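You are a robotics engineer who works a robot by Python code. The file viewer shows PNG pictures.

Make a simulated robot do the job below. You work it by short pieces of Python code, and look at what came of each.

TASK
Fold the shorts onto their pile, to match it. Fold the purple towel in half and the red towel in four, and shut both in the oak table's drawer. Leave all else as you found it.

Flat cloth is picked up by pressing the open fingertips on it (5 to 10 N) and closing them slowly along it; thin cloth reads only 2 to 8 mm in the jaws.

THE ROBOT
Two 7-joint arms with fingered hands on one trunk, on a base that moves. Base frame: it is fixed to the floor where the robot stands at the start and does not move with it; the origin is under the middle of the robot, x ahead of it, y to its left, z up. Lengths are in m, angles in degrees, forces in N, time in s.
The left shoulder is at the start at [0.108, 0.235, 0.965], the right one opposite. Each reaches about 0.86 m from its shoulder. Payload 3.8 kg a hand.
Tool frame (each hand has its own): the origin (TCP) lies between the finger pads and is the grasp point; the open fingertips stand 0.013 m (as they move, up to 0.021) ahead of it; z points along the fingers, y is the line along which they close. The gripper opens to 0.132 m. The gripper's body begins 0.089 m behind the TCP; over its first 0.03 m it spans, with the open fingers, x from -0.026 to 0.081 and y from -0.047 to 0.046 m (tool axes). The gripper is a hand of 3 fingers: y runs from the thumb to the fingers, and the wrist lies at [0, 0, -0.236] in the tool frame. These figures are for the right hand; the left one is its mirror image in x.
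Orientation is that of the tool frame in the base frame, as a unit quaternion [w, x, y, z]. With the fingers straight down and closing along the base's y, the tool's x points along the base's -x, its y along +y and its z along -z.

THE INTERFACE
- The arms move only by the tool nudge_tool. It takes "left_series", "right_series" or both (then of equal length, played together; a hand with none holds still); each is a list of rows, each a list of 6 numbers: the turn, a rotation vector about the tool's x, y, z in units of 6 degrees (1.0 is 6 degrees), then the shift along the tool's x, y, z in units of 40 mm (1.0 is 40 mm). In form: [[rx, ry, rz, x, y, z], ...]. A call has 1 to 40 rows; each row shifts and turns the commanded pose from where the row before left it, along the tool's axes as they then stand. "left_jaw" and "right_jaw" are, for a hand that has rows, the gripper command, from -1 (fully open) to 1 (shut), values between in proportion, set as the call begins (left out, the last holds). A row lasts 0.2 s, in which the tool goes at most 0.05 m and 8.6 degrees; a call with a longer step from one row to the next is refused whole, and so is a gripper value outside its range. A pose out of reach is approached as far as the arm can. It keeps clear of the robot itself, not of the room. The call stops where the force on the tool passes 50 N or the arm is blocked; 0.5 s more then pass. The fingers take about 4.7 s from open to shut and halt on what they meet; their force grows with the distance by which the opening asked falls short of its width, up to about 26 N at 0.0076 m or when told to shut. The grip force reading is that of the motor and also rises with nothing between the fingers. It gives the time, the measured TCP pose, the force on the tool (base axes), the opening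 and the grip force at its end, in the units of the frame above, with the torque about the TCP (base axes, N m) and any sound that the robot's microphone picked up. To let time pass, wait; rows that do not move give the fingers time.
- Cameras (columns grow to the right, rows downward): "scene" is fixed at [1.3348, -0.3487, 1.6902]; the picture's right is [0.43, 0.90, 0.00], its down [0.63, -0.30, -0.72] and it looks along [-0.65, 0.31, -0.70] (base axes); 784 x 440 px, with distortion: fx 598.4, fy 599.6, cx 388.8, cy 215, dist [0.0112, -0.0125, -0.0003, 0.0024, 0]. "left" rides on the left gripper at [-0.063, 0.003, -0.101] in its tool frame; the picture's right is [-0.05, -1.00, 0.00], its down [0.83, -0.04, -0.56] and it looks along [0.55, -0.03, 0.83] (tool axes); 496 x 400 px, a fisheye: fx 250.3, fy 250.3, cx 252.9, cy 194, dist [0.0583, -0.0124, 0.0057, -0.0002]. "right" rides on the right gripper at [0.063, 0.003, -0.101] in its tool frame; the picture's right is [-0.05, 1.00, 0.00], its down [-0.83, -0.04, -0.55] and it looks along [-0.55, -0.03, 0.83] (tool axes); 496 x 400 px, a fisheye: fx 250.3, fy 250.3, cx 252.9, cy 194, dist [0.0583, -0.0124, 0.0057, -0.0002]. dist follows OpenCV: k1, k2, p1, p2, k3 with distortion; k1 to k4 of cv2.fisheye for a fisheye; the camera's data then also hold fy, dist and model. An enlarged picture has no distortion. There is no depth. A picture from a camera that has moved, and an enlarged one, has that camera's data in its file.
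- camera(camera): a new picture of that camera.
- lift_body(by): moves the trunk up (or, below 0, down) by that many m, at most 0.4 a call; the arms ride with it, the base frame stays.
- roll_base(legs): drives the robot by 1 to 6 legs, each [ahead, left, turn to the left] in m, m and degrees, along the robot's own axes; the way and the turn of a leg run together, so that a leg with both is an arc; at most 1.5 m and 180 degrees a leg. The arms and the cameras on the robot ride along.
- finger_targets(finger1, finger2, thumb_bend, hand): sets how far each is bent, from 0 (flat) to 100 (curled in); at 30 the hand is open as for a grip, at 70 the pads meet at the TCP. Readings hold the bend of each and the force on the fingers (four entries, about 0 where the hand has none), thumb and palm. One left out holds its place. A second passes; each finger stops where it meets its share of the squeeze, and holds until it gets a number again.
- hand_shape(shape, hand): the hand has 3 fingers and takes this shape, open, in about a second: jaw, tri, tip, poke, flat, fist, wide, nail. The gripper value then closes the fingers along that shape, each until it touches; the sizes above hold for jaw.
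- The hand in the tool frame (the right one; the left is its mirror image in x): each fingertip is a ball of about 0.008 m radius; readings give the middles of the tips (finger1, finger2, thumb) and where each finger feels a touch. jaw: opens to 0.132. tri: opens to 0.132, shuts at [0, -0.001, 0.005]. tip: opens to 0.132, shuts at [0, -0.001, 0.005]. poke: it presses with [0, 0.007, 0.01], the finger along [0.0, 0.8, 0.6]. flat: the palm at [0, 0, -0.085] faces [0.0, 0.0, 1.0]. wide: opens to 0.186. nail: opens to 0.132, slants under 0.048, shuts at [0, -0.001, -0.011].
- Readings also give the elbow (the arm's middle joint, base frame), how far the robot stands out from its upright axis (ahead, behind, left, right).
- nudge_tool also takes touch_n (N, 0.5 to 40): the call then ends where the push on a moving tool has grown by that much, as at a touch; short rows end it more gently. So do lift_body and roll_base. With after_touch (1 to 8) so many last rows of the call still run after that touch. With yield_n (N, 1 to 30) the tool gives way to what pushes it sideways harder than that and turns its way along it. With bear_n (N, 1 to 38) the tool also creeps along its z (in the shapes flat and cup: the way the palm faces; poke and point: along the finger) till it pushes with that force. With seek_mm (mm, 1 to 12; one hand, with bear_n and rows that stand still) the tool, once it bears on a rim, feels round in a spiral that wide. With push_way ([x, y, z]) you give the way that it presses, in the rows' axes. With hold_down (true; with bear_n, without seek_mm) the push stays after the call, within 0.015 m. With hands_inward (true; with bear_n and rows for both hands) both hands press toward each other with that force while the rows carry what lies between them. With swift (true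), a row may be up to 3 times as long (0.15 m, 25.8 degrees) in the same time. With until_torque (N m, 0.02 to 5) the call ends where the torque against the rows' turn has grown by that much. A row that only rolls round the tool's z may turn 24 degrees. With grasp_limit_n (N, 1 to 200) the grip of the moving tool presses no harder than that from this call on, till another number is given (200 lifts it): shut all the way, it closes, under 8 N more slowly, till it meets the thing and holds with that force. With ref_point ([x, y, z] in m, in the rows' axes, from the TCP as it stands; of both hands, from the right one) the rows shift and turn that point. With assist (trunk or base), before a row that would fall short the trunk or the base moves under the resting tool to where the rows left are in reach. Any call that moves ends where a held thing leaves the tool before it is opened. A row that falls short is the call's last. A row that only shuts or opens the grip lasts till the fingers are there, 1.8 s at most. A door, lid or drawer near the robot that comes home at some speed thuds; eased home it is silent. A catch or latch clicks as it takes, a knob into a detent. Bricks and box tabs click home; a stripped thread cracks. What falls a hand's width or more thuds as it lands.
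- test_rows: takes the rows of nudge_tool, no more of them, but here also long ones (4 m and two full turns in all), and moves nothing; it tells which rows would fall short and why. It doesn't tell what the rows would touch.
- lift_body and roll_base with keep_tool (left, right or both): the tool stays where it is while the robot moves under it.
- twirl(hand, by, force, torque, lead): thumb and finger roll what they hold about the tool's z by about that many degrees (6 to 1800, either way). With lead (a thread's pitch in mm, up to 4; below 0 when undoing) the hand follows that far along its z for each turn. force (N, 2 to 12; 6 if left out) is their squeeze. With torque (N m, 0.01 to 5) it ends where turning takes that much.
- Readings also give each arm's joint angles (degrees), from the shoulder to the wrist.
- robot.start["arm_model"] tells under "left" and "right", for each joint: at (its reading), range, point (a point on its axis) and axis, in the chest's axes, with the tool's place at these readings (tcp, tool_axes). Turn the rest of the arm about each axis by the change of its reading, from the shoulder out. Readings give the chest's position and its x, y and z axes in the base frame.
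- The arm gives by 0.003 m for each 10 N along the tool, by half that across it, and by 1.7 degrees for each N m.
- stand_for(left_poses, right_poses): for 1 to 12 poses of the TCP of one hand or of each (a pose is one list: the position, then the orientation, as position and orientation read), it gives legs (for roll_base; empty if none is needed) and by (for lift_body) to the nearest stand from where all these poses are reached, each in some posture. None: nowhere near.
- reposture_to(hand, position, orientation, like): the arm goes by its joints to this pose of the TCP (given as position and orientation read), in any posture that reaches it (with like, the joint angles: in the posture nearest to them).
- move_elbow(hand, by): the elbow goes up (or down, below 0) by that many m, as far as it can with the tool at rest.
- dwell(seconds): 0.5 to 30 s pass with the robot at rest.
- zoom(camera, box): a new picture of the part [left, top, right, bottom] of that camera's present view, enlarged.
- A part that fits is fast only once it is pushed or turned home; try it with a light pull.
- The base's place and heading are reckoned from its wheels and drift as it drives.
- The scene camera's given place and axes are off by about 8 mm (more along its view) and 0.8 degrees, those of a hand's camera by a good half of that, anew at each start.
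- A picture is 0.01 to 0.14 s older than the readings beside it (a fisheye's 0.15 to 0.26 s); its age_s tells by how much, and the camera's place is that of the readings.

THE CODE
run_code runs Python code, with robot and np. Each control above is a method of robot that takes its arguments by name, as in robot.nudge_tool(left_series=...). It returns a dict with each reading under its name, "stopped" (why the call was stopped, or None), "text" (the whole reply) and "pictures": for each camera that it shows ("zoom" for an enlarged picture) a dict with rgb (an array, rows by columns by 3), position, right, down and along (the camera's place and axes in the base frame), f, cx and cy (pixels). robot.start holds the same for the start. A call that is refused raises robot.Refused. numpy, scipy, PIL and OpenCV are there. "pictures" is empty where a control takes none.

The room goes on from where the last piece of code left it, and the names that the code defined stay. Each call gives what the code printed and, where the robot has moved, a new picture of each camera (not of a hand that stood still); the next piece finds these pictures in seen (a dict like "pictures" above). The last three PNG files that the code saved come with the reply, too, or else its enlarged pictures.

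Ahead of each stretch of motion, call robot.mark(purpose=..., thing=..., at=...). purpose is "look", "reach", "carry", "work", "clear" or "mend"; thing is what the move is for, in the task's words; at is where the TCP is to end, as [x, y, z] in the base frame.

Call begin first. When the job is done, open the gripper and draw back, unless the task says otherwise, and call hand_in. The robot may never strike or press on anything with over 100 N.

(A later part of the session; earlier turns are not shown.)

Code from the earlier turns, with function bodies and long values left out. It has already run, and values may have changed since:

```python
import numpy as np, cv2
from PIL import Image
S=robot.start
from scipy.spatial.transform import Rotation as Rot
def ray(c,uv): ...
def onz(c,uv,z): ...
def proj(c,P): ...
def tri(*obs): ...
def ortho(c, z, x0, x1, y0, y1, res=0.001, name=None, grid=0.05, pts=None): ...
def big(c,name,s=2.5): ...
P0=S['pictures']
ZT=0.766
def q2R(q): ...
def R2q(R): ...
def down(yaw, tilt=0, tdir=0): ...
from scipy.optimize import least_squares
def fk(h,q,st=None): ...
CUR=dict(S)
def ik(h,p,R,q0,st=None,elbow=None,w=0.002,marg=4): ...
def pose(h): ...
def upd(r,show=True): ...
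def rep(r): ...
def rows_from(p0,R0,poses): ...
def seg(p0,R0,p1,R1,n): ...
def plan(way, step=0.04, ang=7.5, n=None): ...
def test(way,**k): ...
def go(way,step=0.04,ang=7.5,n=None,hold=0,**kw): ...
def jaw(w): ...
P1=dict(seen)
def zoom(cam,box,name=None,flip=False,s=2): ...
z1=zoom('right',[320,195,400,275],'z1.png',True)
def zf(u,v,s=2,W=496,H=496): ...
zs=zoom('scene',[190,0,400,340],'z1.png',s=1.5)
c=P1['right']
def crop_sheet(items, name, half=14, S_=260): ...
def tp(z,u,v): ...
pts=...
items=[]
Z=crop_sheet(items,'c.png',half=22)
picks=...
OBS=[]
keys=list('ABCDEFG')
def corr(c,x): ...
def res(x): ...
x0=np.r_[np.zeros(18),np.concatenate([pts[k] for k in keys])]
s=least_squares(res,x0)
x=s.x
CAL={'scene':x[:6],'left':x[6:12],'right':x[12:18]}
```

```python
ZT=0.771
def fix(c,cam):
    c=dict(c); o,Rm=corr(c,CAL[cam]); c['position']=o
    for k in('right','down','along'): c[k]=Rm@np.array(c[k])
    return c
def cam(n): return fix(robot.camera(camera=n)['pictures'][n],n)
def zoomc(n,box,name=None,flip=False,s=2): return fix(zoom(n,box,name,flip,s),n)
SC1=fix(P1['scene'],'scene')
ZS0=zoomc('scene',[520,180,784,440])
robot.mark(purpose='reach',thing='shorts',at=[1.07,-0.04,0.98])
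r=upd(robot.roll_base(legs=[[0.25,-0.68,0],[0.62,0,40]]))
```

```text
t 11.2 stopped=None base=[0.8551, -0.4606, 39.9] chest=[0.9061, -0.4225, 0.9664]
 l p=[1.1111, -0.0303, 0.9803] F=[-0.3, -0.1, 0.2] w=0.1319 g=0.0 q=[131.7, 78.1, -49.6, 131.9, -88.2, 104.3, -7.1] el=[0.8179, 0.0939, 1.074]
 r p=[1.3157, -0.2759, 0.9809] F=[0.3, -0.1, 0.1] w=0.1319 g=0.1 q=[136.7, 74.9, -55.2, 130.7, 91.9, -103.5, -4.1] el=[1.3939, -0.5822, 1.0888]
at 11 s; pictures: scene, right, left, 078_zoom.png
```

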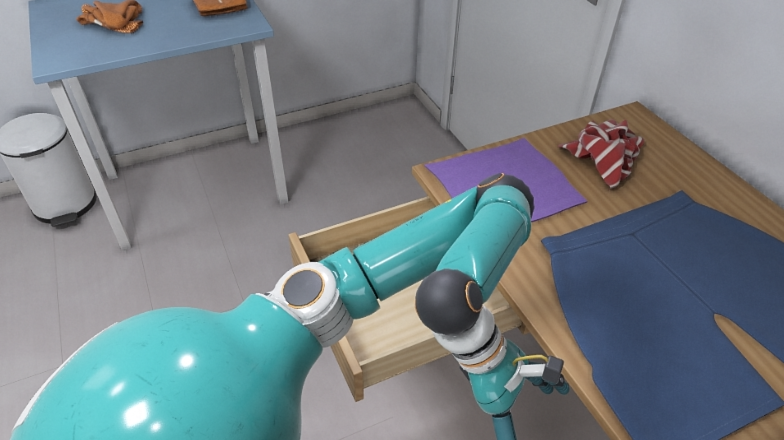

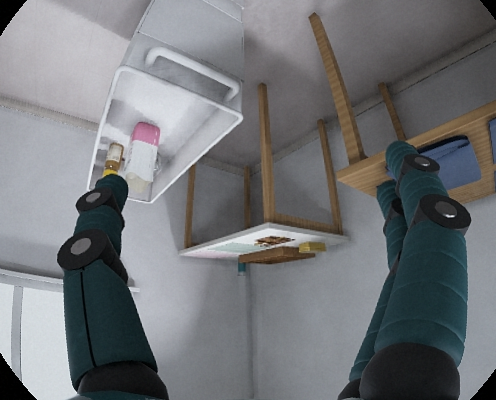

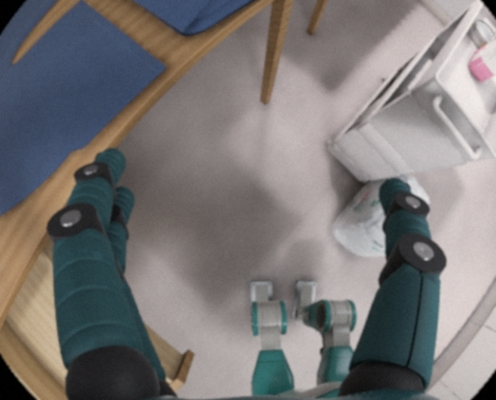

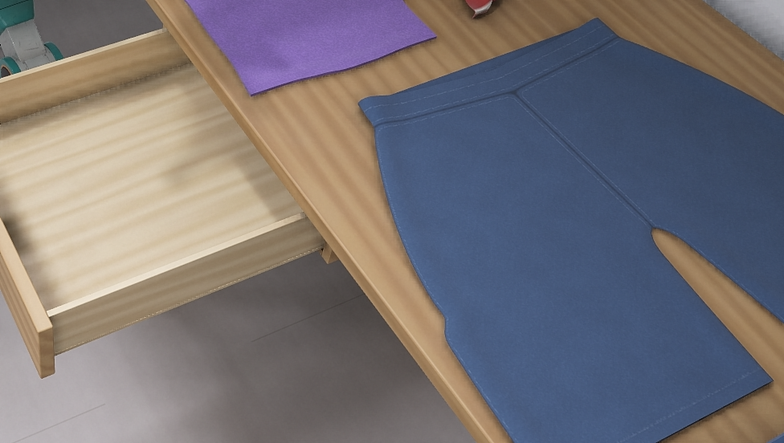

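```python
L=cam('left');Rr=cam('right')
P2={'left':L,'right':Rr,'scene':cam('scene')}
a=ortho(L,ZT+.004,0.6,1.7,-0.3,0.7,0.001,'o1.png',grid=0.1)
a=ortho(SC1,ZT+.004,0.6,1.7,-0.3,0.9,0.0012,'o2.png',grid=0.1)
print('drawer corner',onz(L,[(186,381),(194,353)],0.743),onz(L,[(194,353)],0.64))
print('bag',onz(L,[(333,230),(345,250),(375,257)],0.02))
print('leg',onz(L,[(265,102)],0))
z=zoomc('right',[380,100,496,216],'z1.png',True)
```

```text
drawer corner [[ 0.78777012 -0.16169335  0.743     ]
 [ 0.84858353 -0.13344611  0.743     ]] [[ 0.776125   -0.16356435  0.64      ]]
bag [[ 1.23812599 -0.41312172  0.02      ]
 [ 1.20897727 -0.52243567  0.02      ]
 [ 1.2831248  -0.66946434  0.02      ]]
leg [[1.46963042 0.20426695 0.        ]]
at 11 s; pictures: o1.png, o2.png, z1.png
```

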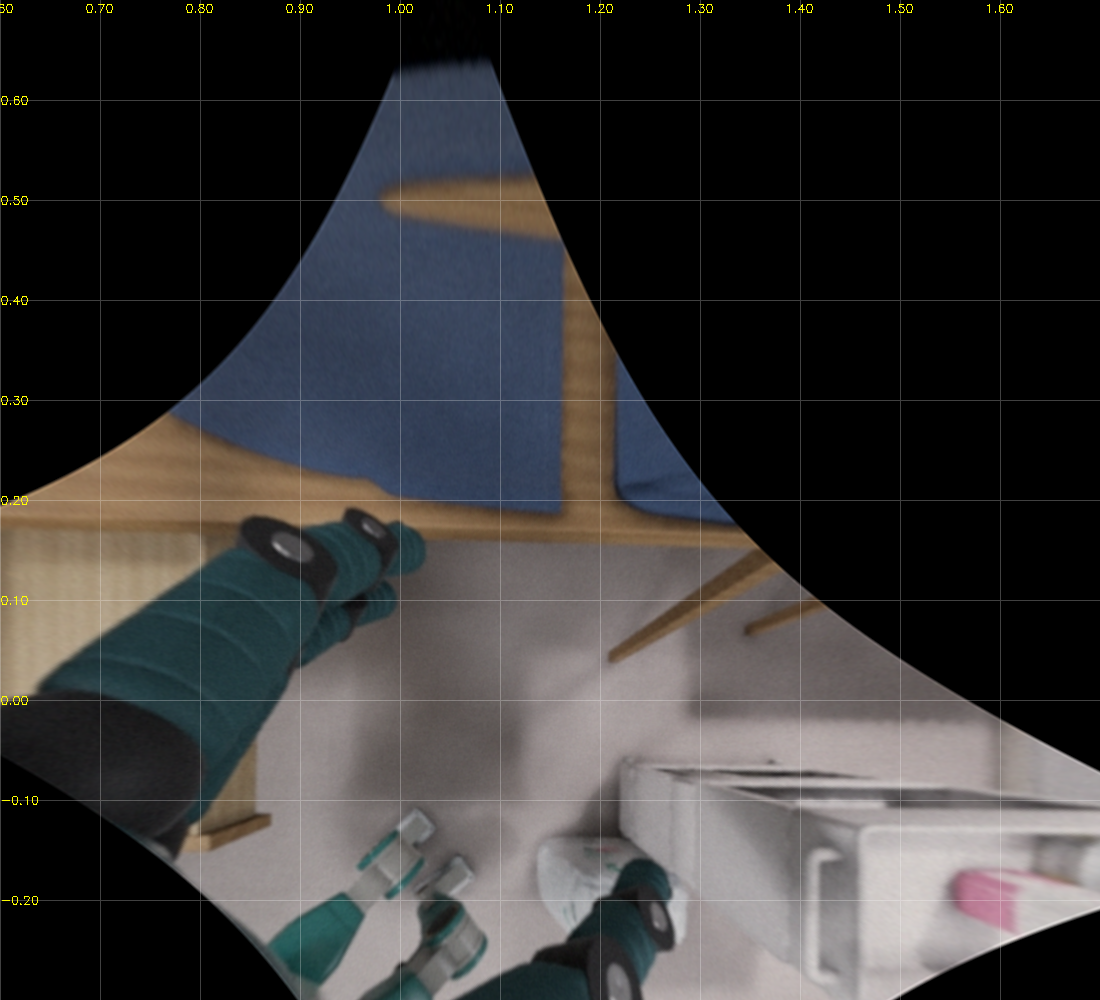

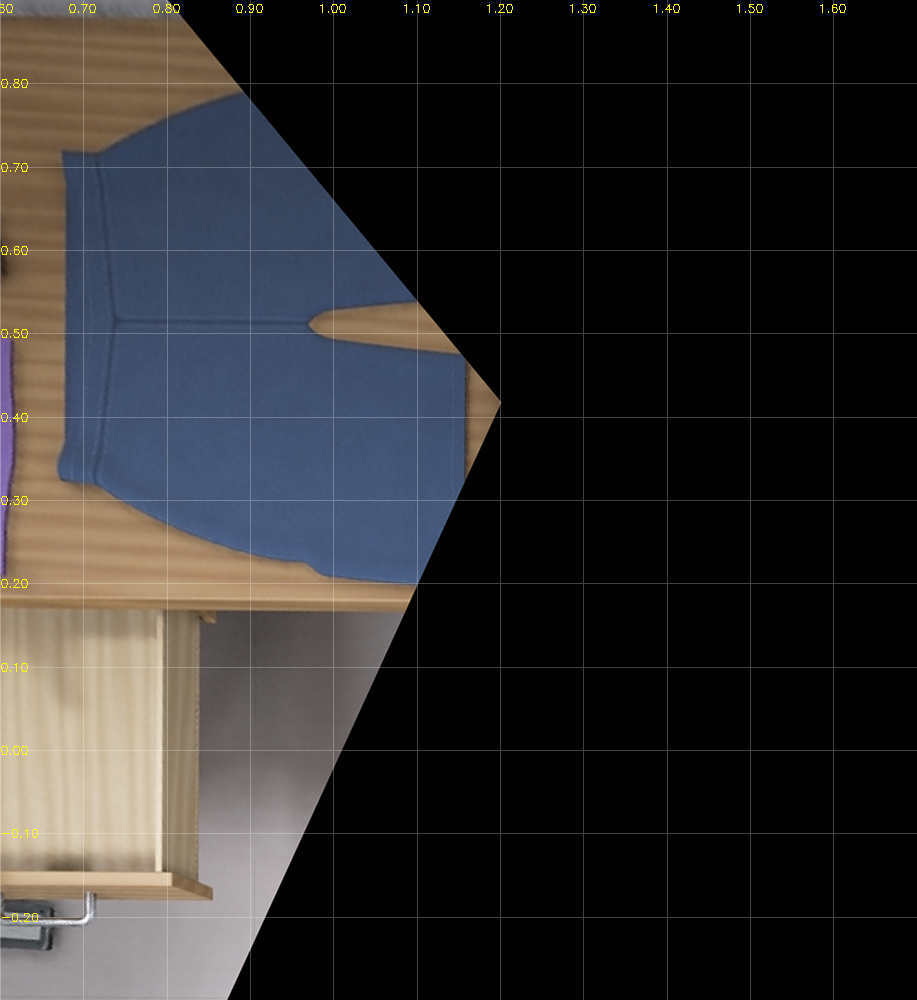

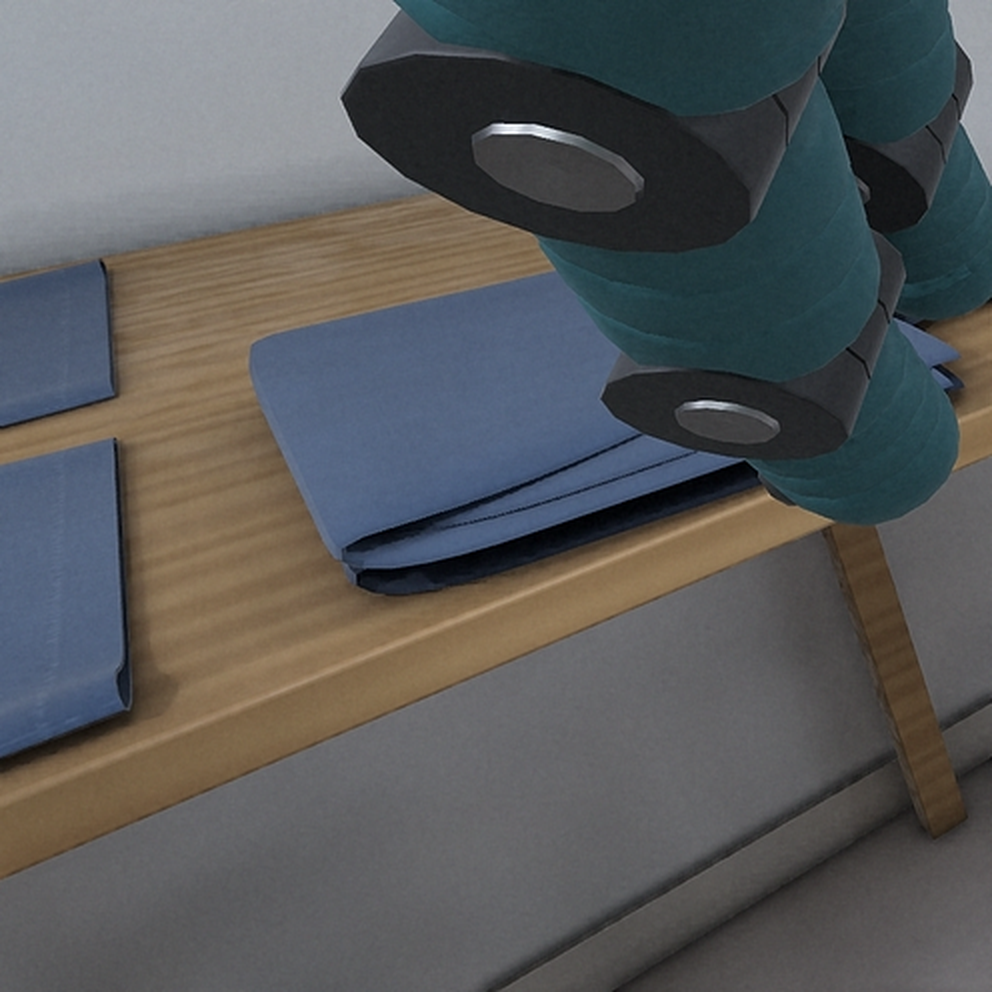

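```python
def leg_to(x,y,h,frm=None):
    x0,y0,h0=frm or CUR['robot x, y, heading']; a=np.radians(h0); d=np.array([[np.cos(a),np.sin(a)],[-np.sin(a),np.cos(a)]])@np.array([x-x0,y-y0])
    t=np.radians(h-h0)
    if abs(t)>1e-4:
        V=np.array([[np.sin(t),-(1-np.cos(t))],[1-np.cos(t),np.sin(t)]])/t; d=np.linalg.solve(V,d)
    return [float(d[0]),float(d[1]),float(h-h0)]
l=leg_to(1.035,-0.22,92); print(l)
r=upd(robot.roll_base(legs=[l]))
L=cam('left');Rr=cam('right')
P3={'left':L,'right':Rr,'scene':cam('scene')}
a=ortho(L,ZT+.004,0.5,1.5,-0.2,0.8,0.001,'o1.png',grid=0.1)
a=ortho(Rr,ZT+.004,0.6,1.7,0.1,0.95,0.001,'o2.png',grid=0.1)
```

```text
[0.30337329482545367, -0.06856834531009676, 52.1]
t 17.3 stopped=stopped in leg 1: the robot was blocked (the scanner: something stands in the base's way); the commanded pose is now the measured one base=[0.9662, -0.373, 62.6] chest=[0.9962, -0.3199, 0.9665]
 l p=[1.0333, 0.1209, 0.9801] F=[-0.2, 0.1, 0.5] w=0.1319 g=0.0 q=[131.7, 78.1, -49.6, 131.9, -88.3, 104.3, -7.1] el=[0.7152, 0.1209, 1.0739]
 r p=[1.3171, -0.0262, 0.9805] F=[0.1, -0.2, 0.0] w=0.1319 g=0.1 q=[136.7, 74.9, -55.2, 130.7, 91.9, -103.5, -4.1] el=[1.508, -0.2791, 1.089]
 extra {'stops so far': 1, 'stopped in leg 1': "the robot was blocked (the scanner: something stands in the base's way); the commanded pose is now the measured one"}
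at 17 s; pictures: scene, right, left, o1.png, o2.png
```

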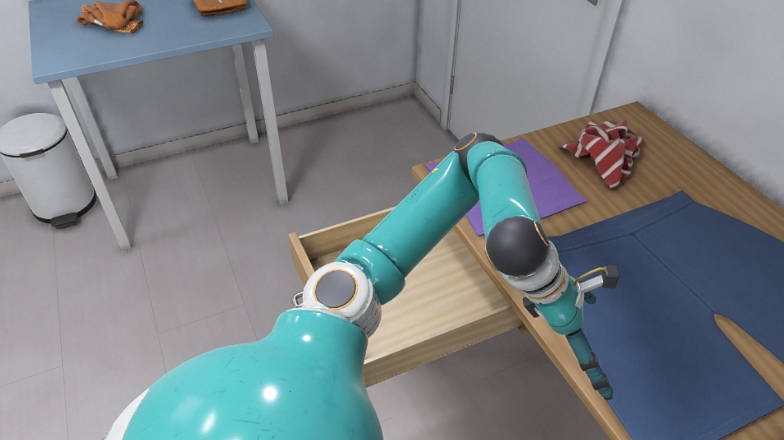

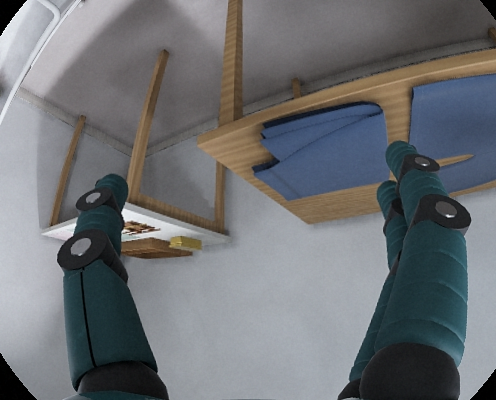

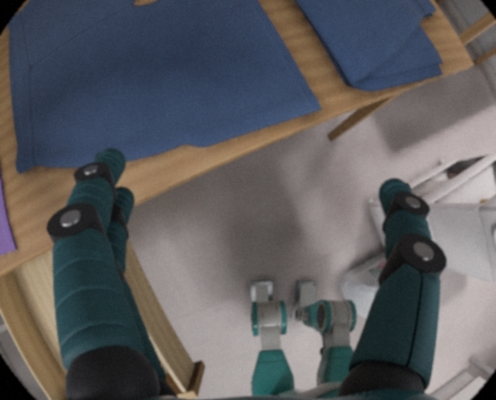

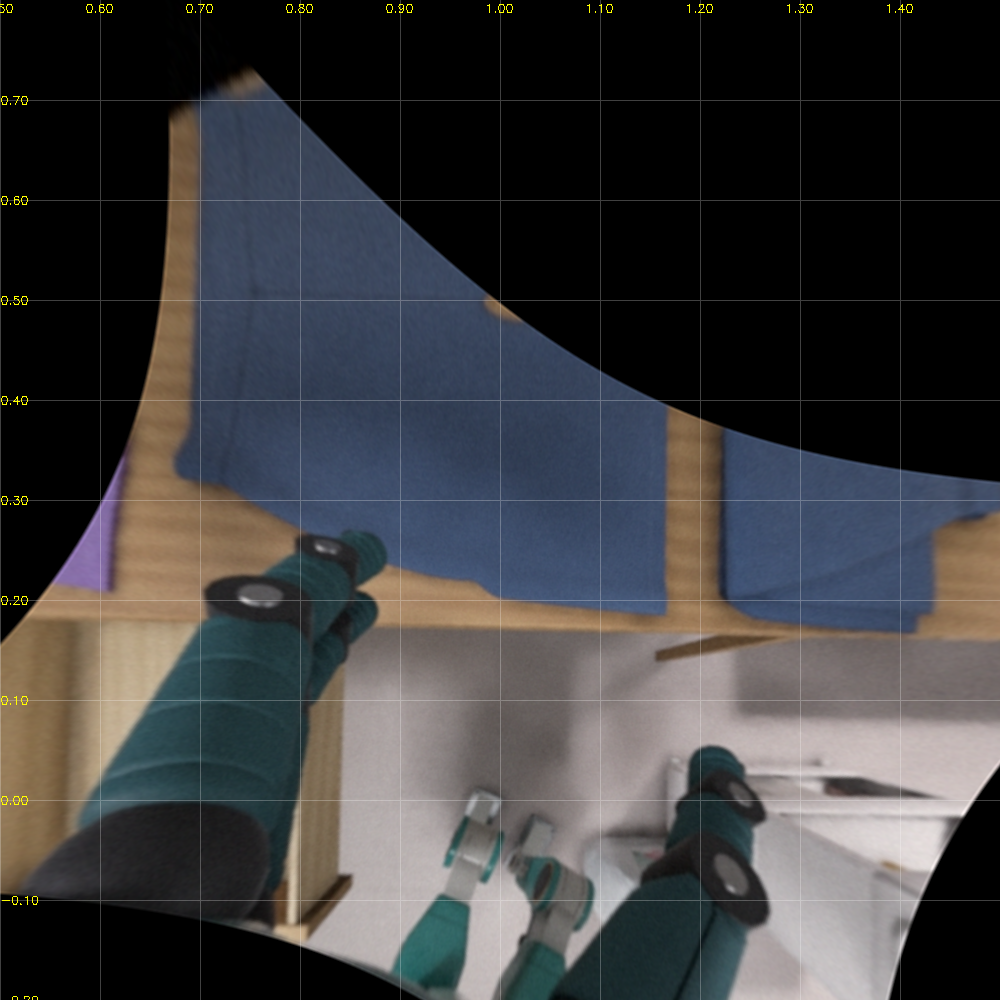

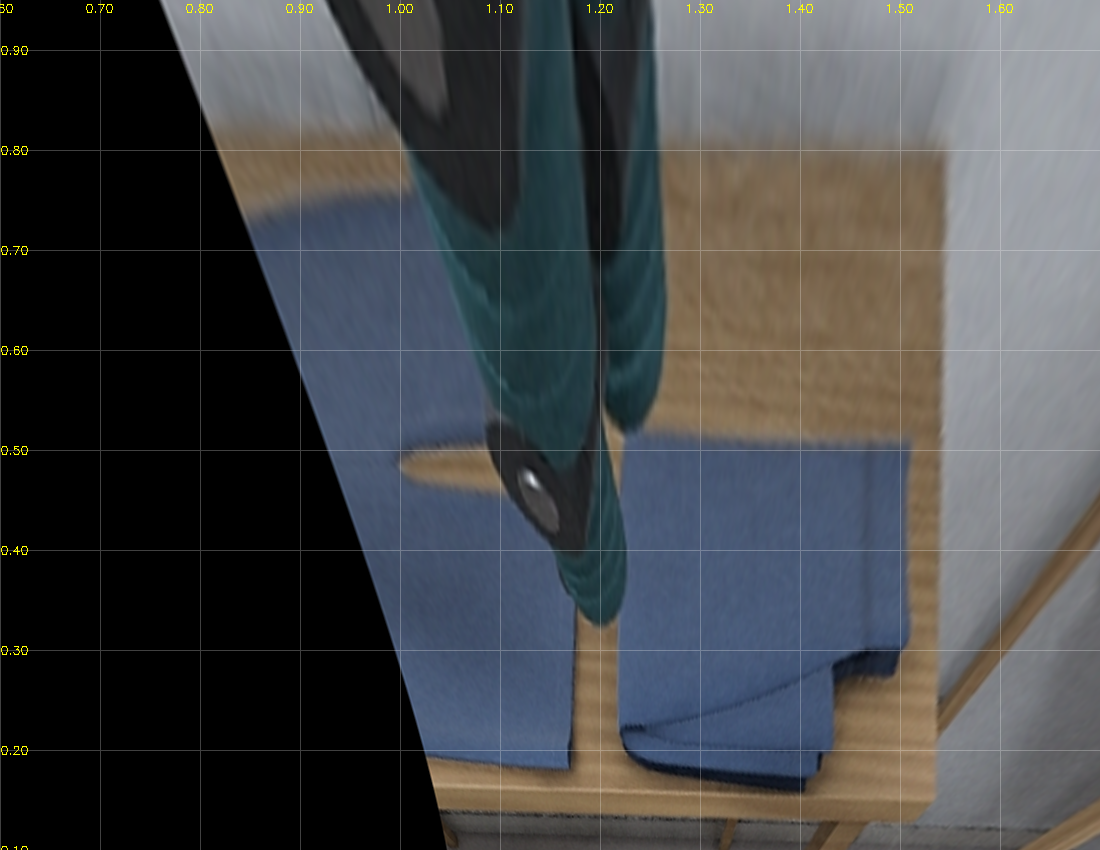

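```python
print(r['text'][-900:])
zb=zoomc('left',[240,230,410,400],'z1.png')
a=ortho(L,0.0,0.6,1.7,-0.8,0.3,0.001,'o1.png',grid=0.1)
zp=zoomc('right',[235,85,400,215],'z2.png',True,s=2.5)
```

```text
171, -0.0262, 0.9805]
right_orientation: [0.257, -0.496, 0.815, 0.155]
right_wrist_force: [0.1, -0.2, 0.0]
right_ft_torque: [-0.01, 0.07, 0.02]
right_grip_width: 0.1319
right_grasp_force: 0.1
right_shape: jaw
right_bend: [30.0, 30.0, 30.0]
right_finger forces: [0.0, 0.0, 0.1, 0.0, 0.0, 0.1]
right_fingertips: [[0.0112, 0.0741, 0.0042], [-0.012, 0.0744, 0.0049], [0.0004, -0.0752, 0.0042]]
right_joint angles: [136.7, 74.9, -55.2, 130.7, 91.9, -103.5, -4.1]
right_elbow: [1.508, -0.2791, 1.089]
trunk travel left (down, up): [-0.262, 0.22]
robot x, y, heading: [0.9662, -0.373, 62.6]
stands out: [0.49, 0.3, 0.53, 0.51]
chest position: [0.9962, -0.3199, 0.9665]
chest axes: [[0.3781, 0.7302, -0.5691], [-0.888, 0.4599, 0.0], [0.2617, 0.5054, 0.8223]]
stops so far: 1
stopped in leg 1: the robot was blocked (the scanner: something stands in the base's way); the commanded pose is now the measured one
at 17 s; pictures: z1.png, o1.png, z2.png
```

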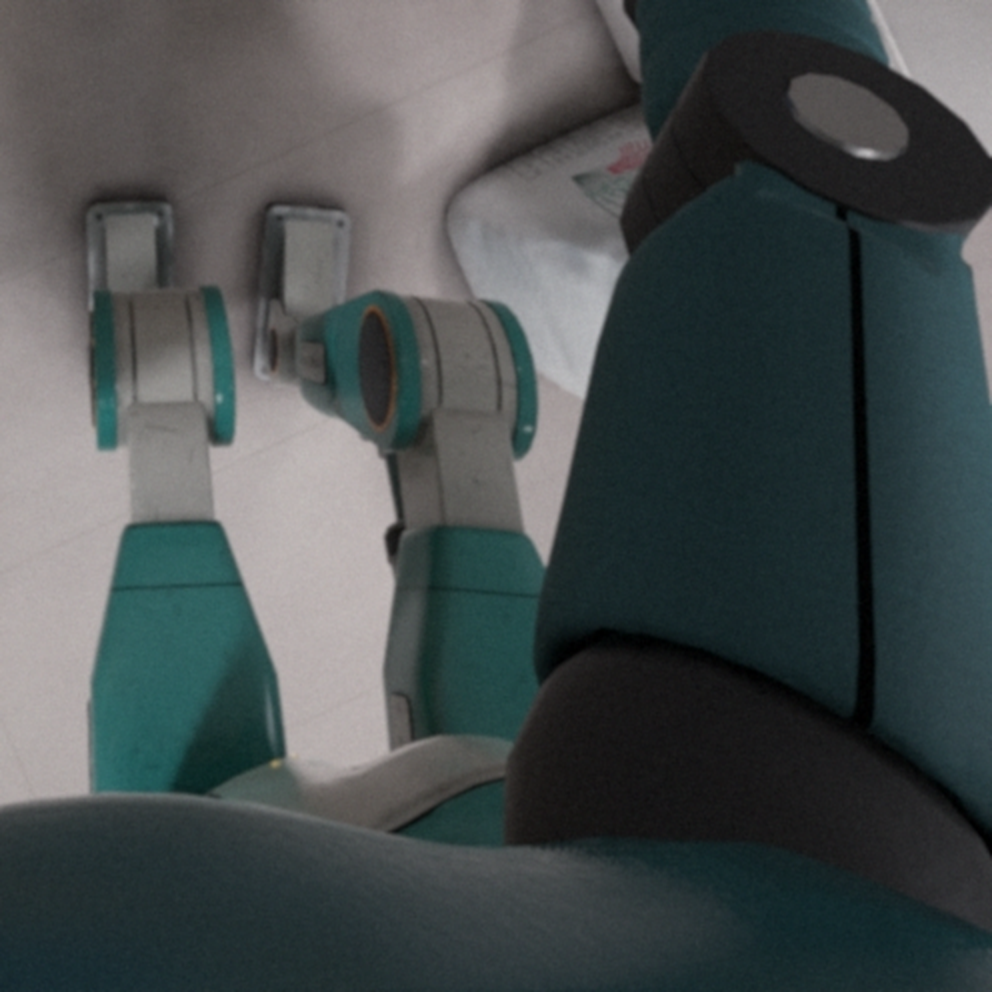

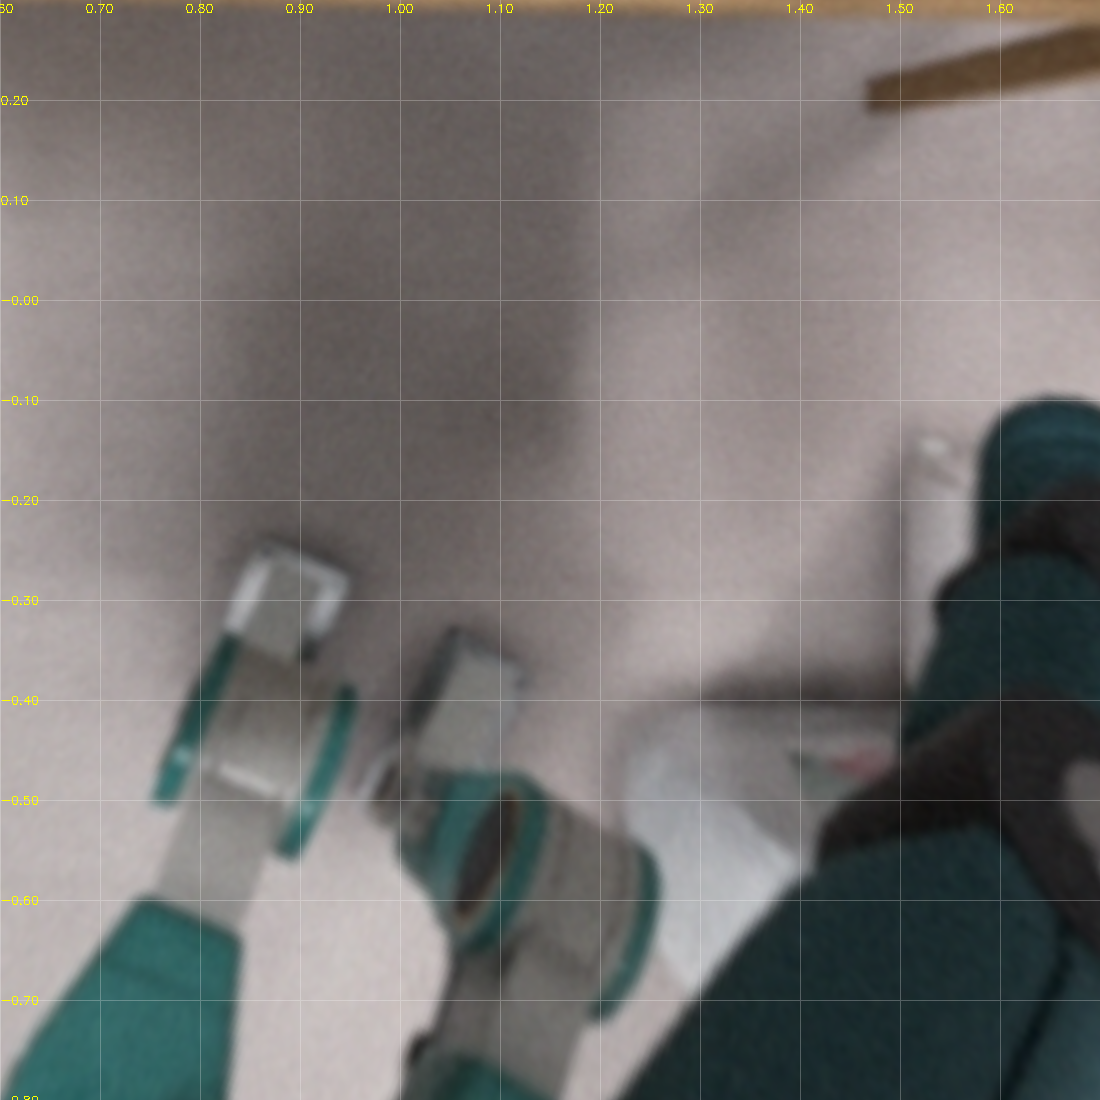

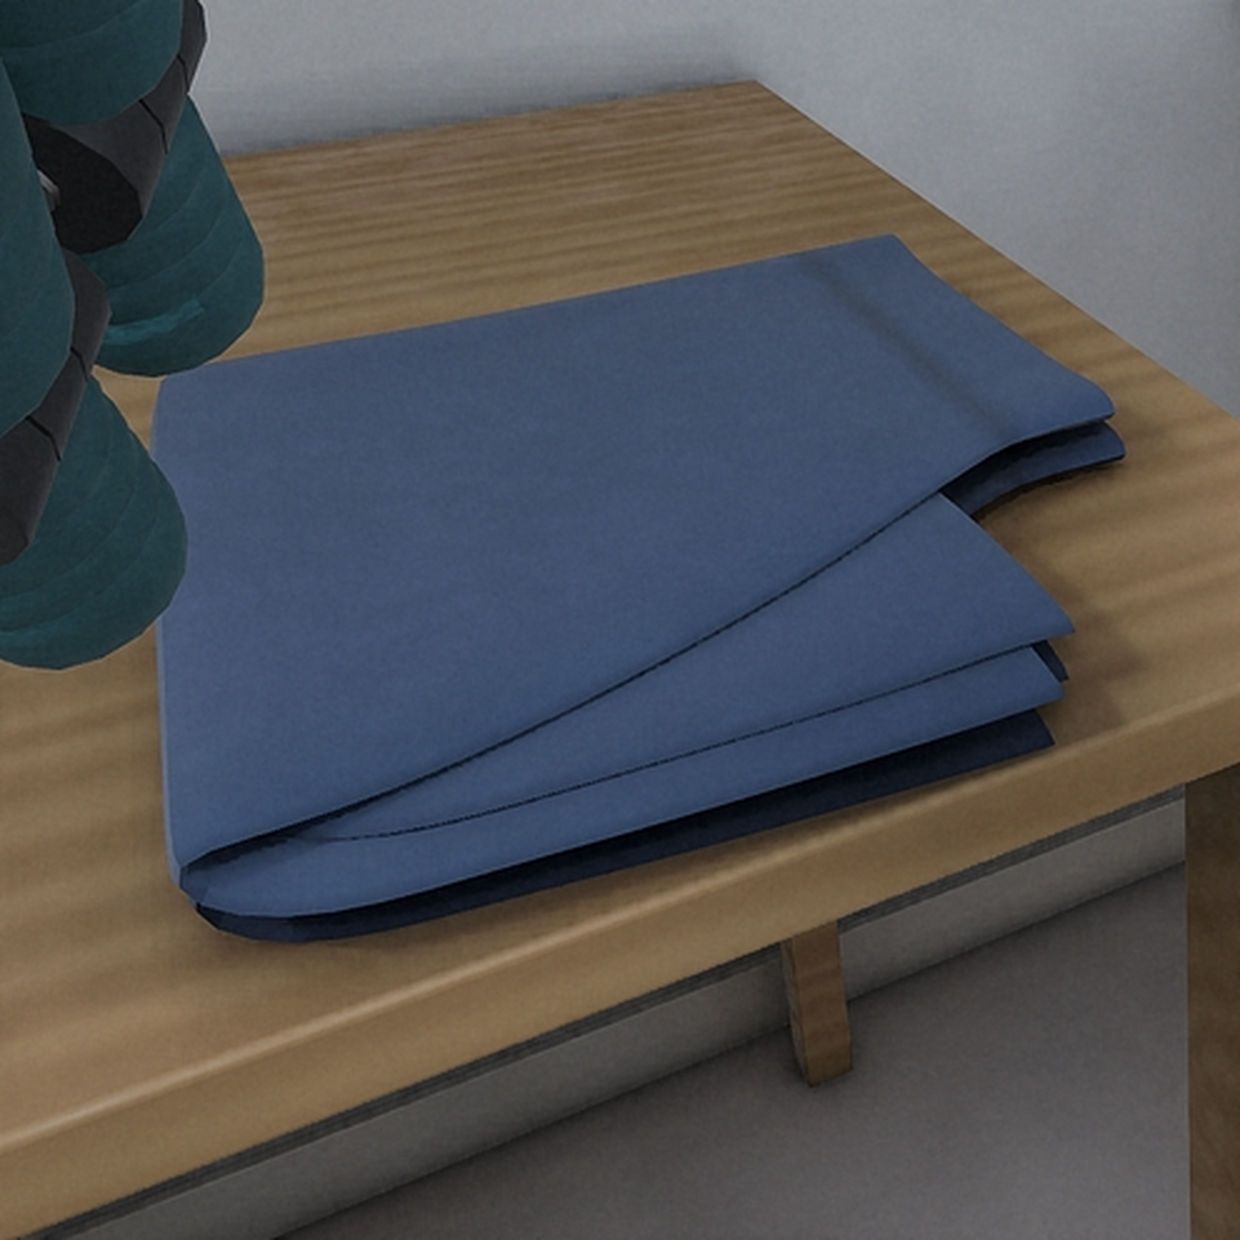

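```python
w=[(0.980,-0.294,68),(1.04,-0.18,84)]
legs=[leg_to(*w[0]),leg_to(*w[1],frm=w[0])]; print(legs)
r=upd(robot.roll_base(legs=legs))
L=cam('left');Rr=cam('right')
P4={'left':L,'right':Rr,'scene':cam('scene')}
a=ortho(L,ZT+.004,0.5,1.5,-0.2,0.8,0.001,'o1.png',grid=0.1)
a=ortho(Rr,ZT+.004,0.6,1.7,0.1,0.95,0.001,'o2.png',grid=0.1)
```

```text
[[0.07756741694513065, 0.020481665611417527, 5.399999999999999], [0.12553652898289236, -0.03073842707612579, 16.0]]
t 19.6 stopped=None base=[1.0413, -0.1778, 83.9] chest=[1.0471, -0.121, 0.966]
 l p=[0.9227, 0.3033, 0.9797] F=[-0.1, 0.1, 0.5] w=0.1319 g=0.0 q=[131.7, 78.1, -49.6, 131.9, -88.3, 104.3, -7.1] el=[0.6258, 0.188, 1.0739]
 r p=[1.2403, 0.2686, 0.9803] F=[0.0, 0.1, 0.3] w=0.1319 g=0.0 q=[136.7, 74.9, -55.3, 130.7, 91.8, -103.5, -4.1] el=[1.51, 0.1021, 1.0889]
 extra {'stops so far': 1}
at 20 s; pictures: scene, right, left, o1.png, o2.png
```

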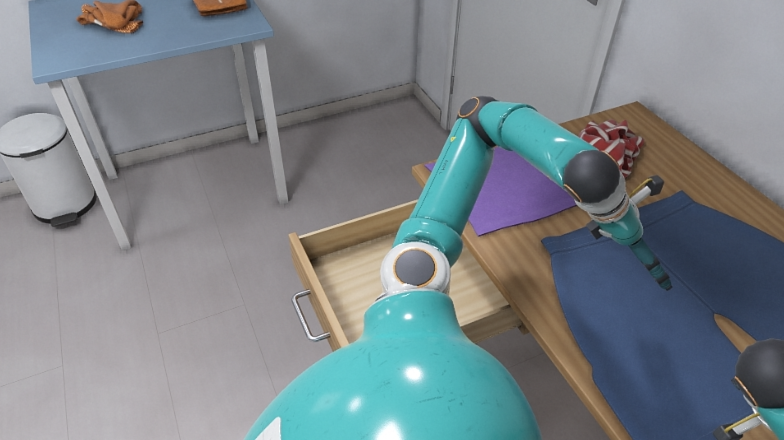

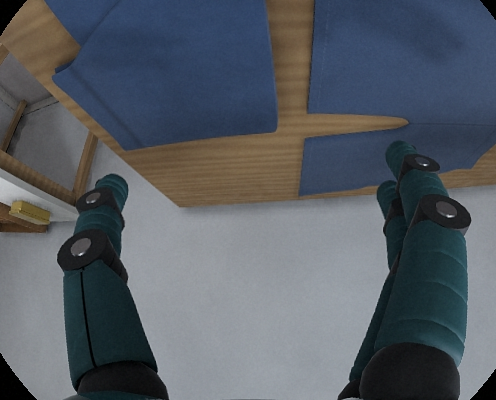

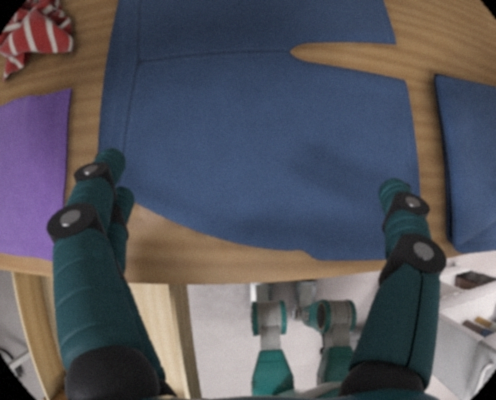

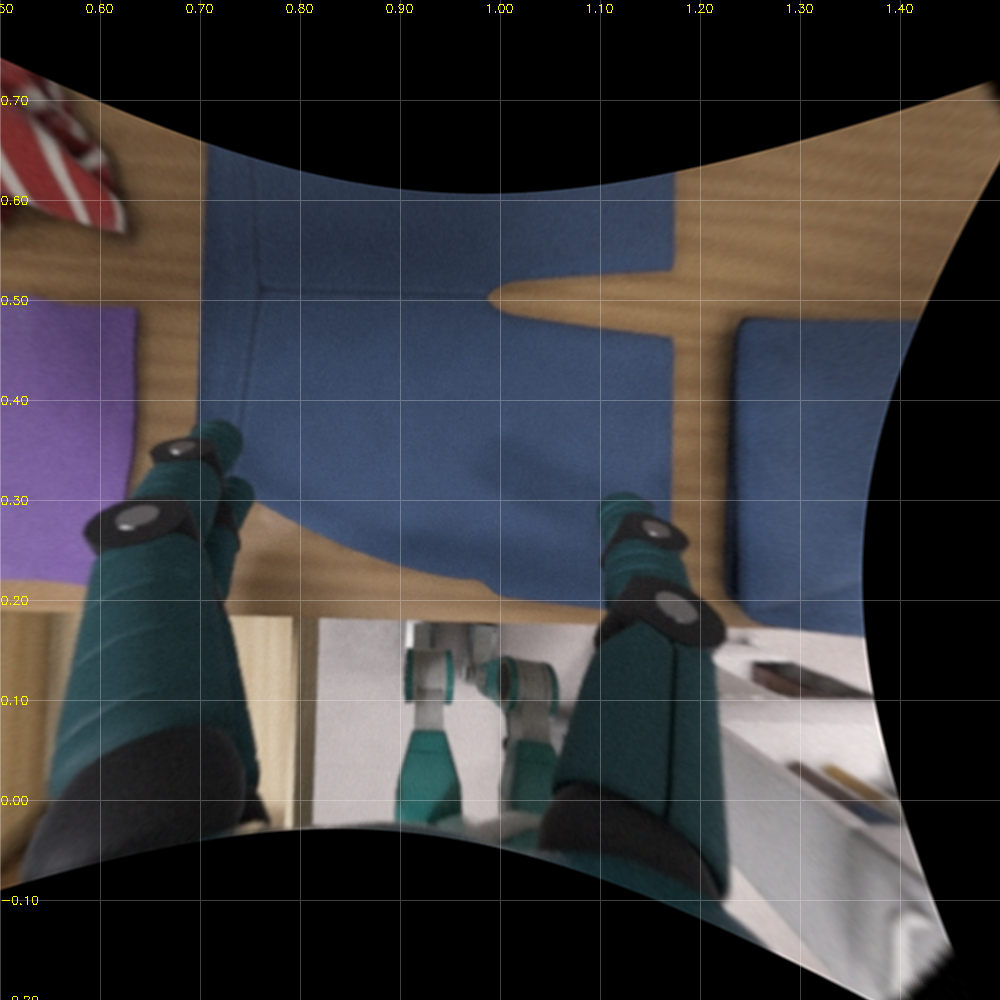

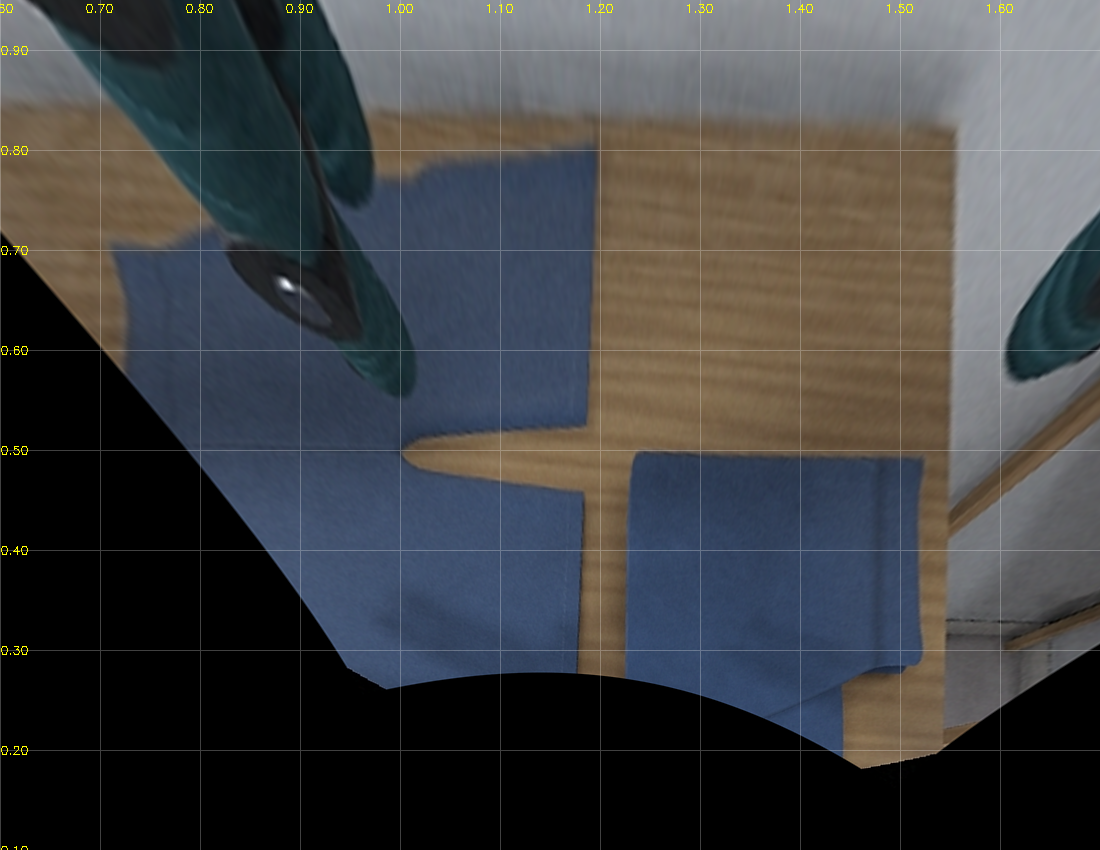

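```python
def chestT(x,y,h):
    Rz=Rot.from_euler('z',h,degrees=True).as_matrix()
    return np.array([x,y,0])+Rz@np.array([0.0614,0,0.9664]), Rz@np.array(S['chest axes']).T
sil=[]
zsf=fix(zs,'scene') if isinstance(zs,dict) else None
for u,v in[(590,8),(640,15),(722,200),(715,240),(695,275),(432,215),(445,260),(475,298)]:
    sil.append((zsf['position'],ray(zsf,(u/1.5,v/1.5))[0],chestT(0,0,0)))
l0=fix(P0['left'],'left')
for u,v in[(700,990),(706,900),(738,825),(805,775),(1100,880),(1160,935)]:
    sil.append((l0['position'],ray(l0,(u/2.5,v/2.5))[0],chestT(0,0,0)))
for T,ps in((chestT(1.025,-0.172,84.8),[(250,430),(275,393),(310,365),(500,380),(525,410),(540,438)]),(chestT(0.85,-0.455,40.5),[(15,438),(40,385),(80,345),(125,320),(160,310),(303,420)]),(chestT(0.955,-0.366,63.3),[(120,438),(150,395),(190,365),(230,350),(381,438)])):
    for uv in ps: sil.append((SC1['position'],ray(SC1,uv)[0],T))
def rs(x):
    e=[]
    for o,d,(c,C) in sil:
        oo=(C.T@(o-c)-[x[0],0,x[1]])/x[2:5]; dd=C.T@d/x[2:5]; dd/=np.linalg.norm(dd)
        e.append((np.linalg.norm(oo-dd*(oo@dd))-1)*0.2)
    return np.array(e)
s=least_squares(rs,[0,-0.15,.2,.2,.3]); print(s.x.round(3),s.fun.round(3))
c,C=chestT(0,0,0); u=np.random.randn(200000,3);u/=np.linalg.norm(u,axis=1,keepdims=True); W=(u*s.x[2:5]+[s.x[0],0,s.x[1]])@C.T+c
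for z in(0.6,0.65,0.7,0.74,0.77,0.8,0.85,0.9,1.0):
    m=abs(W[:,2]-z)<0.004; print(z,W[m,0].max().round(3),W[m,0].min().round(3),W[m,1].max().round(3))
```

```text
[ 0.    -0.19   0.19   0.202  0.277] [ 0.01   0.016  0.004  0.012  0.014 -0.005  0.003  0.006 -0.002 -0.002
 -0.    -0.008 -0.03  -0.009  0.006  0.008  0.002 -0.009 -0.003  0.004
  0.001  0.003  0.001 -0.    -0.     0.007 -0.017 -0.01  -0.007 -0.007
  0.001]
0.6 0.011 -0.229 0.116
0.65 0.07 -0.257 0.159
0.7 0.111 -0.268 0.184
0.74 0.134 -0.268 0.195
0.77 0.149 -0.265 0.2
0.8 0.16 -0.259 0.202
0.85 0.172 -0.242 0.2
0.9 0.175 -0.217 0.19
1.0 0.15 -0.132 0.136
at 20 s; pictures: none, as the robot has not moved
```

```python
def stand(x,y,h):
    c,C=chestT(x,y,h); return {'chest position':c,'chest axes':C.T}
for hd in(90,97,104):
    st=stand(1.04,-0.04,hd)
    for h,p in(('left',[0.73,0.685,0.785]),('right',[1.16,0.78,0.785])):
        sh=fk(h,CUR[h+'_joint angles'],st)[2][1]; az=np.degrees(np.arctan2(p[1]-sh[1],p[0]-sh[0]))
        for t in(0,10,20,30,40):
            q,e,ea,el=ik(h,np.array(p),down(180,t,90),np.array(CUR[h+'_joint angles']),st)
            print(hd,h,t,q,e,ea)
```

```text
90 left 0 [123.9  40.3 -66.1  12.4 -99.1  95.7 -90.7] 0.0 0.0
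90 left 10 [115.2  58.5 -63.9  52.5 -97.4  88.3 -70.3] 0.0 0.0
90 left 20 [ 110.8   66.8  -63.5   69.8 -100.5   78.5  -61. ] 0.0 0.0
90 left 30 [ 107.2   73.2  -64.3   82.7 -106.6   68.3  -52.3] 0.0 0.0
90 left 40 [ 103.9   78.1  -65.8   92.7 -116.6   58.7  -42.1] 0.0 0.0
90 right 0 [129.1  24.2 -88.2  10.9 101.1 -78.6 -75.3] 0.0417 13.9
90 right 10 [128.9  23.7 -88.1  10.9  99.  -74.3 -74.6] 0.025 8.2
90 right 20 [128.6  23.  -88.9  10.9  97.3 -69.7 -73.4] 0.0082 2.6
90 right 30 [122.7  34.9 -73.6  39.2  72.9 -66.9 -55.7] 0.0 0.0
90 right 40 [119.9  42.9 -76.8  58.2  62.2 -60.2 -39.8] 0.0 0.0
97 left 0 [127.8  32.  -85.9  10.9 -80.5  89.6 -90.2] 0.0116 3.9
97 left 10 [121.2  42.3 -65.4  34.5 -99.2  87.3 -78.3] 0.0 0.0
97 left 20 [ 116.    53.4  -65.2   58.6 -101.7   78.4  -65.6] 0.0 0.0
97 left 30 [ 112.1   60.5  -65.8   73.6 -107.7   68.9  -56. ] 0.0 0.0
97 left 40 [ 108.6   65.7  -67.1   84.7 -117.2   59.7  -45.9] 0.0 0.0
97 right 0 [127.6  32.  -88.3  10.9 101.3 -83.1 -76.2] 0.0291 9.8
97 right 10 [127.6  31.4 -88.6  10.9  99.7 -78.9 -75.6] 0.0121 4.0
97 right 20 [122.3  40.4 -70.8  32.7  78.2 -76.6 -63. ] 0.0 0.0
97 right 30 [118.6  50.7 -73.2  56.6  71.  -69.1 -47.2] 0.0 0.0
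97 right 40 [116.2  56.3 -75.5  70.5  60.1 -62.6 -34.1] 0.0 0.0
104 left 0 [129.4  24.2 -85.8  10.9 -80.6  85.1 -89.3] 0.0239 8.1
104 left 10 [129.1  24.5 -85.7  10.9 -80.3  80.7 -89.5] 0.0068 2.3
104 left 20 [ 121.    38.4  -66.3   42.8 -101.9   77.2  -72.9] 0.0 0.0
104 left 30 [ 116.6   47.4  -67.4   62.4 -107.4   68.1  -61.2] 0.0 0.0
104 left 40 [ 113.1   53.4  -68.9   75.3 -116.4   59.   -50.4] 0.0 0.0
104 right 0 [126.   40.  -88.8  10.9 102.  -87.3 -77.5] 0.0174 5.9
104 right 10 [124.9  39.5 -77.3  11.   89.3 -84.3 -76.8] 0.0004 0.1
104 right 20 [117.3  57.3 -70.1  51.7  78.3 -78.  -54.3] 0.0 0.0
104 right 30 [114.5  64.4 -72.   68.5  70.7 -70.  -42.1] 0.0 0.0
104 right 40 [112.1  69.1 -74.1  80.3  59.4 -63.6 -30. ] 0.0 0.0
at 20 s; pictures: none, as the robot has not moved
```

```python
for b in((1.04,-0.04,97),(1.04,-0.19,97),(1.04,-0.19,90),(1.04,-0.18,84),(1.04,-0.18,76)):
    st=stand(*b)
    for h,p in(('left',[0.745,0.325,0.795]),('right',[1.14,0.205,0.795])):
        for t in(20,35,50):
            q,e,ea,el=ik(h,np.array(p),down(180,t,90),np.array(CUR[h+'_joint angles']),st)
            c,C=chestT(*b); wr=fk(h,q,st)[2][5]; dd=(C.T@(wr-c)-[0,0,-0.19])/[.19,.2,.28]
            print(b,h,t,q,e,ea,el,'wrist gap',round((np.linalg.norm(dd)-1)*.22,3))
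```

```text
(1.04, -0.04, 97) left 20 [ 65.1  73.3  -3.  140.  -93.6 111.  -27.9] 0.017 5.7 [0.503 0.159 0.879] wrist gap 0.277
(1.04, -0.04, 97) left 35 [-48.6 112.9  90.  140.  -98.8  66.8 -26.5] 0.0315 10.4 [0.489 0.076 1.052] wrist gap 0.263
(1.04, -0.04, 97) left 50 [ -57.3  104.6   90.   140.  -107.8   48.9  -33.2] 0.0569 17.7 [0.481 0.03  1.05 ] wrist gap 0.289
(1.04, -0.04, 97) right 20 [ 130.    28.5  -67.4  140.   111.  -111.    62.6] 0.0635 19.6 [1.191 0.41  1.015] wrist gap 0.06
(1.04, -0.04, 97) right 35 [ 145.     5.4  -81.4  140.   109.4 -111.    89. ] 0.0666 20.8 [1.06  0.339 1.057] wrist gap -0.039
(1.04, -0.04, 97) right 50 [ 166.   -17.6  -90.3  140.   110.5 -101.4  109.7] 0.0579 18.1 [0.971 0.202 1.088] wrist gap -0.133
(1.04, -0.19, 97) left 20 [107.3  83.7 -61.3 119.9 -98.5  81.2 -33.5] 0.0 0.0 [0.516 0.052 1.   ] wrist gap 0.351
(1.04, -0.19, 97) left 35 [ 103.8   90.3  -63.5  132.2 -115.7   70.5  -22.5] 0.0 0.0 [0.5   0.019 1.005] wrist gap 0.308
(1.04, -0.19, 97) left 50 [  63.9   80.3  -24.4  140.  -139.3   77.6  -23.9] 0.0 0.0 [ 0.492 -0.008  0.9  ] wrist gap 0.274
(1.04, -0.19, 97) right 20 [ 106.8   61.   -49.9  140.    87.9 -111.    17.5] 0.02 6.7 [1.397 0.24  0.954] wrist gap 0.189
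(1.04, -0.19, 97) right 35 [ 121.7   55.4  -68.8  140.    81.7 -111.    28.9] 0.0411 13.8 [1.347 0.256 1.004] wrist gap 0.154
(1.04, -0.19, 97) right 50 [ 166.    27.1 -118.7  140.    82.   -83.5   63.7] 0.0533 17.8 [1.164 0.18  1.182] wrist gap 0.081
(1.04, -0.19, 90) left 20 [106.3  97.2 -64.1 125.8 -95.8  76.2 -32.1] 0.0 0.0 [0.516 0.052 1.026] wrist gap 0.355
(1.04, -0.19, 90) left 35 [ 104.4  104.1  -68.4  137.9 -114.9   65.   -19.6] 0.0 0.0 [0.505 0.017 1.035] wrist gap 0.311
(1.04, -0.19, 90) left 50 [  38.9   88.3    0.   140.  -132.4   71.4  -25. ] 0.0118 3.0 [ 0.489 -0.009  0.926] wrist gap 0.298
(1.04, -0.19, 90) right 20 [ 108.1   53.8  -52.   140.    81.4 -111.    15.3] 0.0072 2.4 [1.411 0.211 0.943] wrist gap 0.167
(1.04, -0.19, 90) right 35 [ 119.7   49.7  -67.2  140.    74.5 -111.    24.4] 0.0286 9.4 [1.373 0.227 0.986] wrist gap 0.137
(1.04, -0.19, 90) right 50 [ 166.    27.9 -116.6  140.    75.   -81.1   58.8] 0.0428 13.9 [1.212 0.162 1.183] wrist gap 0.078
(1.04, -0.18, 84) left 20 [109.3 110.6 -71.  132.4 -93.8  71.1 -31.5] 0.0 0.0 [0.521 0.049 1.05 ] wrist gap 0.35
(1.04, -0.18, 84) left 35 [  36.7  143.   -19.1  140.  -114.9   29.4   -0.9] 0.0017 0.5 [0.609 0.018 1.192] wrist gap 0.309
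(1.04, -0.18, 84) left 50 [  32.4  143.   -22.5  140.  -149.8   26.9   27.9] 0.0281 6.8 [0.611 0.03  1.188] wrist gap 0.317
(1.04, -0.18, 84) right 20 [ 112.5   49.4  -57.3  140.    78.6 -107.5   15. ] 0.0 0.0 [1.423 0.196 0.954] wrist gap 0.147
(1.04, -0.18, 84) right 35 [ 119.4   43.9  -67.1  140.    70.3 -111.    22.4] 0.0211 6.9 [1.385 0.211 0.976] wrist gap 0.118
(1.04, -0.18, 84) right 50 [ 166.    25.8 -113.9  140.    71.   -80.1   57.2] 0.0361 11.4 [1.236 0.151 1.182] wrist gap 0.065
(1.04, -0.18, 76) left 20 [115.4 126.  -81.4 137.1 -92.8  68.  -34.3] 0.0 0.0 [0.534 0.037 1.062] wrist gap 0.355
(1.04, -0.18, 76) left 35 [ 59.5 143.  -45.6 140.  -99.8  30.  -21.9] 0.0151 4.7 [0.605 0.019 1.18 ] wrist gap 0.341
(1.04, -0.18, 76) left 50 [  61.2  143.   -57.2  140.  -137.2   17.5    4.5] 0.0401 11.2 [0.599 0.014 1.175] wrist gap 0.354
(1.04, -0.18, 76) right 20 [124.5  45.4 -69.7 133.3  79.3 -95.5  10.8] 0.0 0.0 [1.437 0.157 1.005] wrist gap 0.146
(1.04, -0.18, 76) right 35 [ 115.6   38.   -65.1  140.    61.3 -111.    15.2] 0.0069 2.1 [1.412 0.17  0.947] wrist gap 0.102
(1.04, -0.18, 76) right 50 [ 166.    25.3 -113.   140.    62.2  -76.2   54. ] 0.0239 7.0 [1.277 0.121 1.181] wrist gap 0.061
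at 20 s; pictures: none, as the robot has not moved
```

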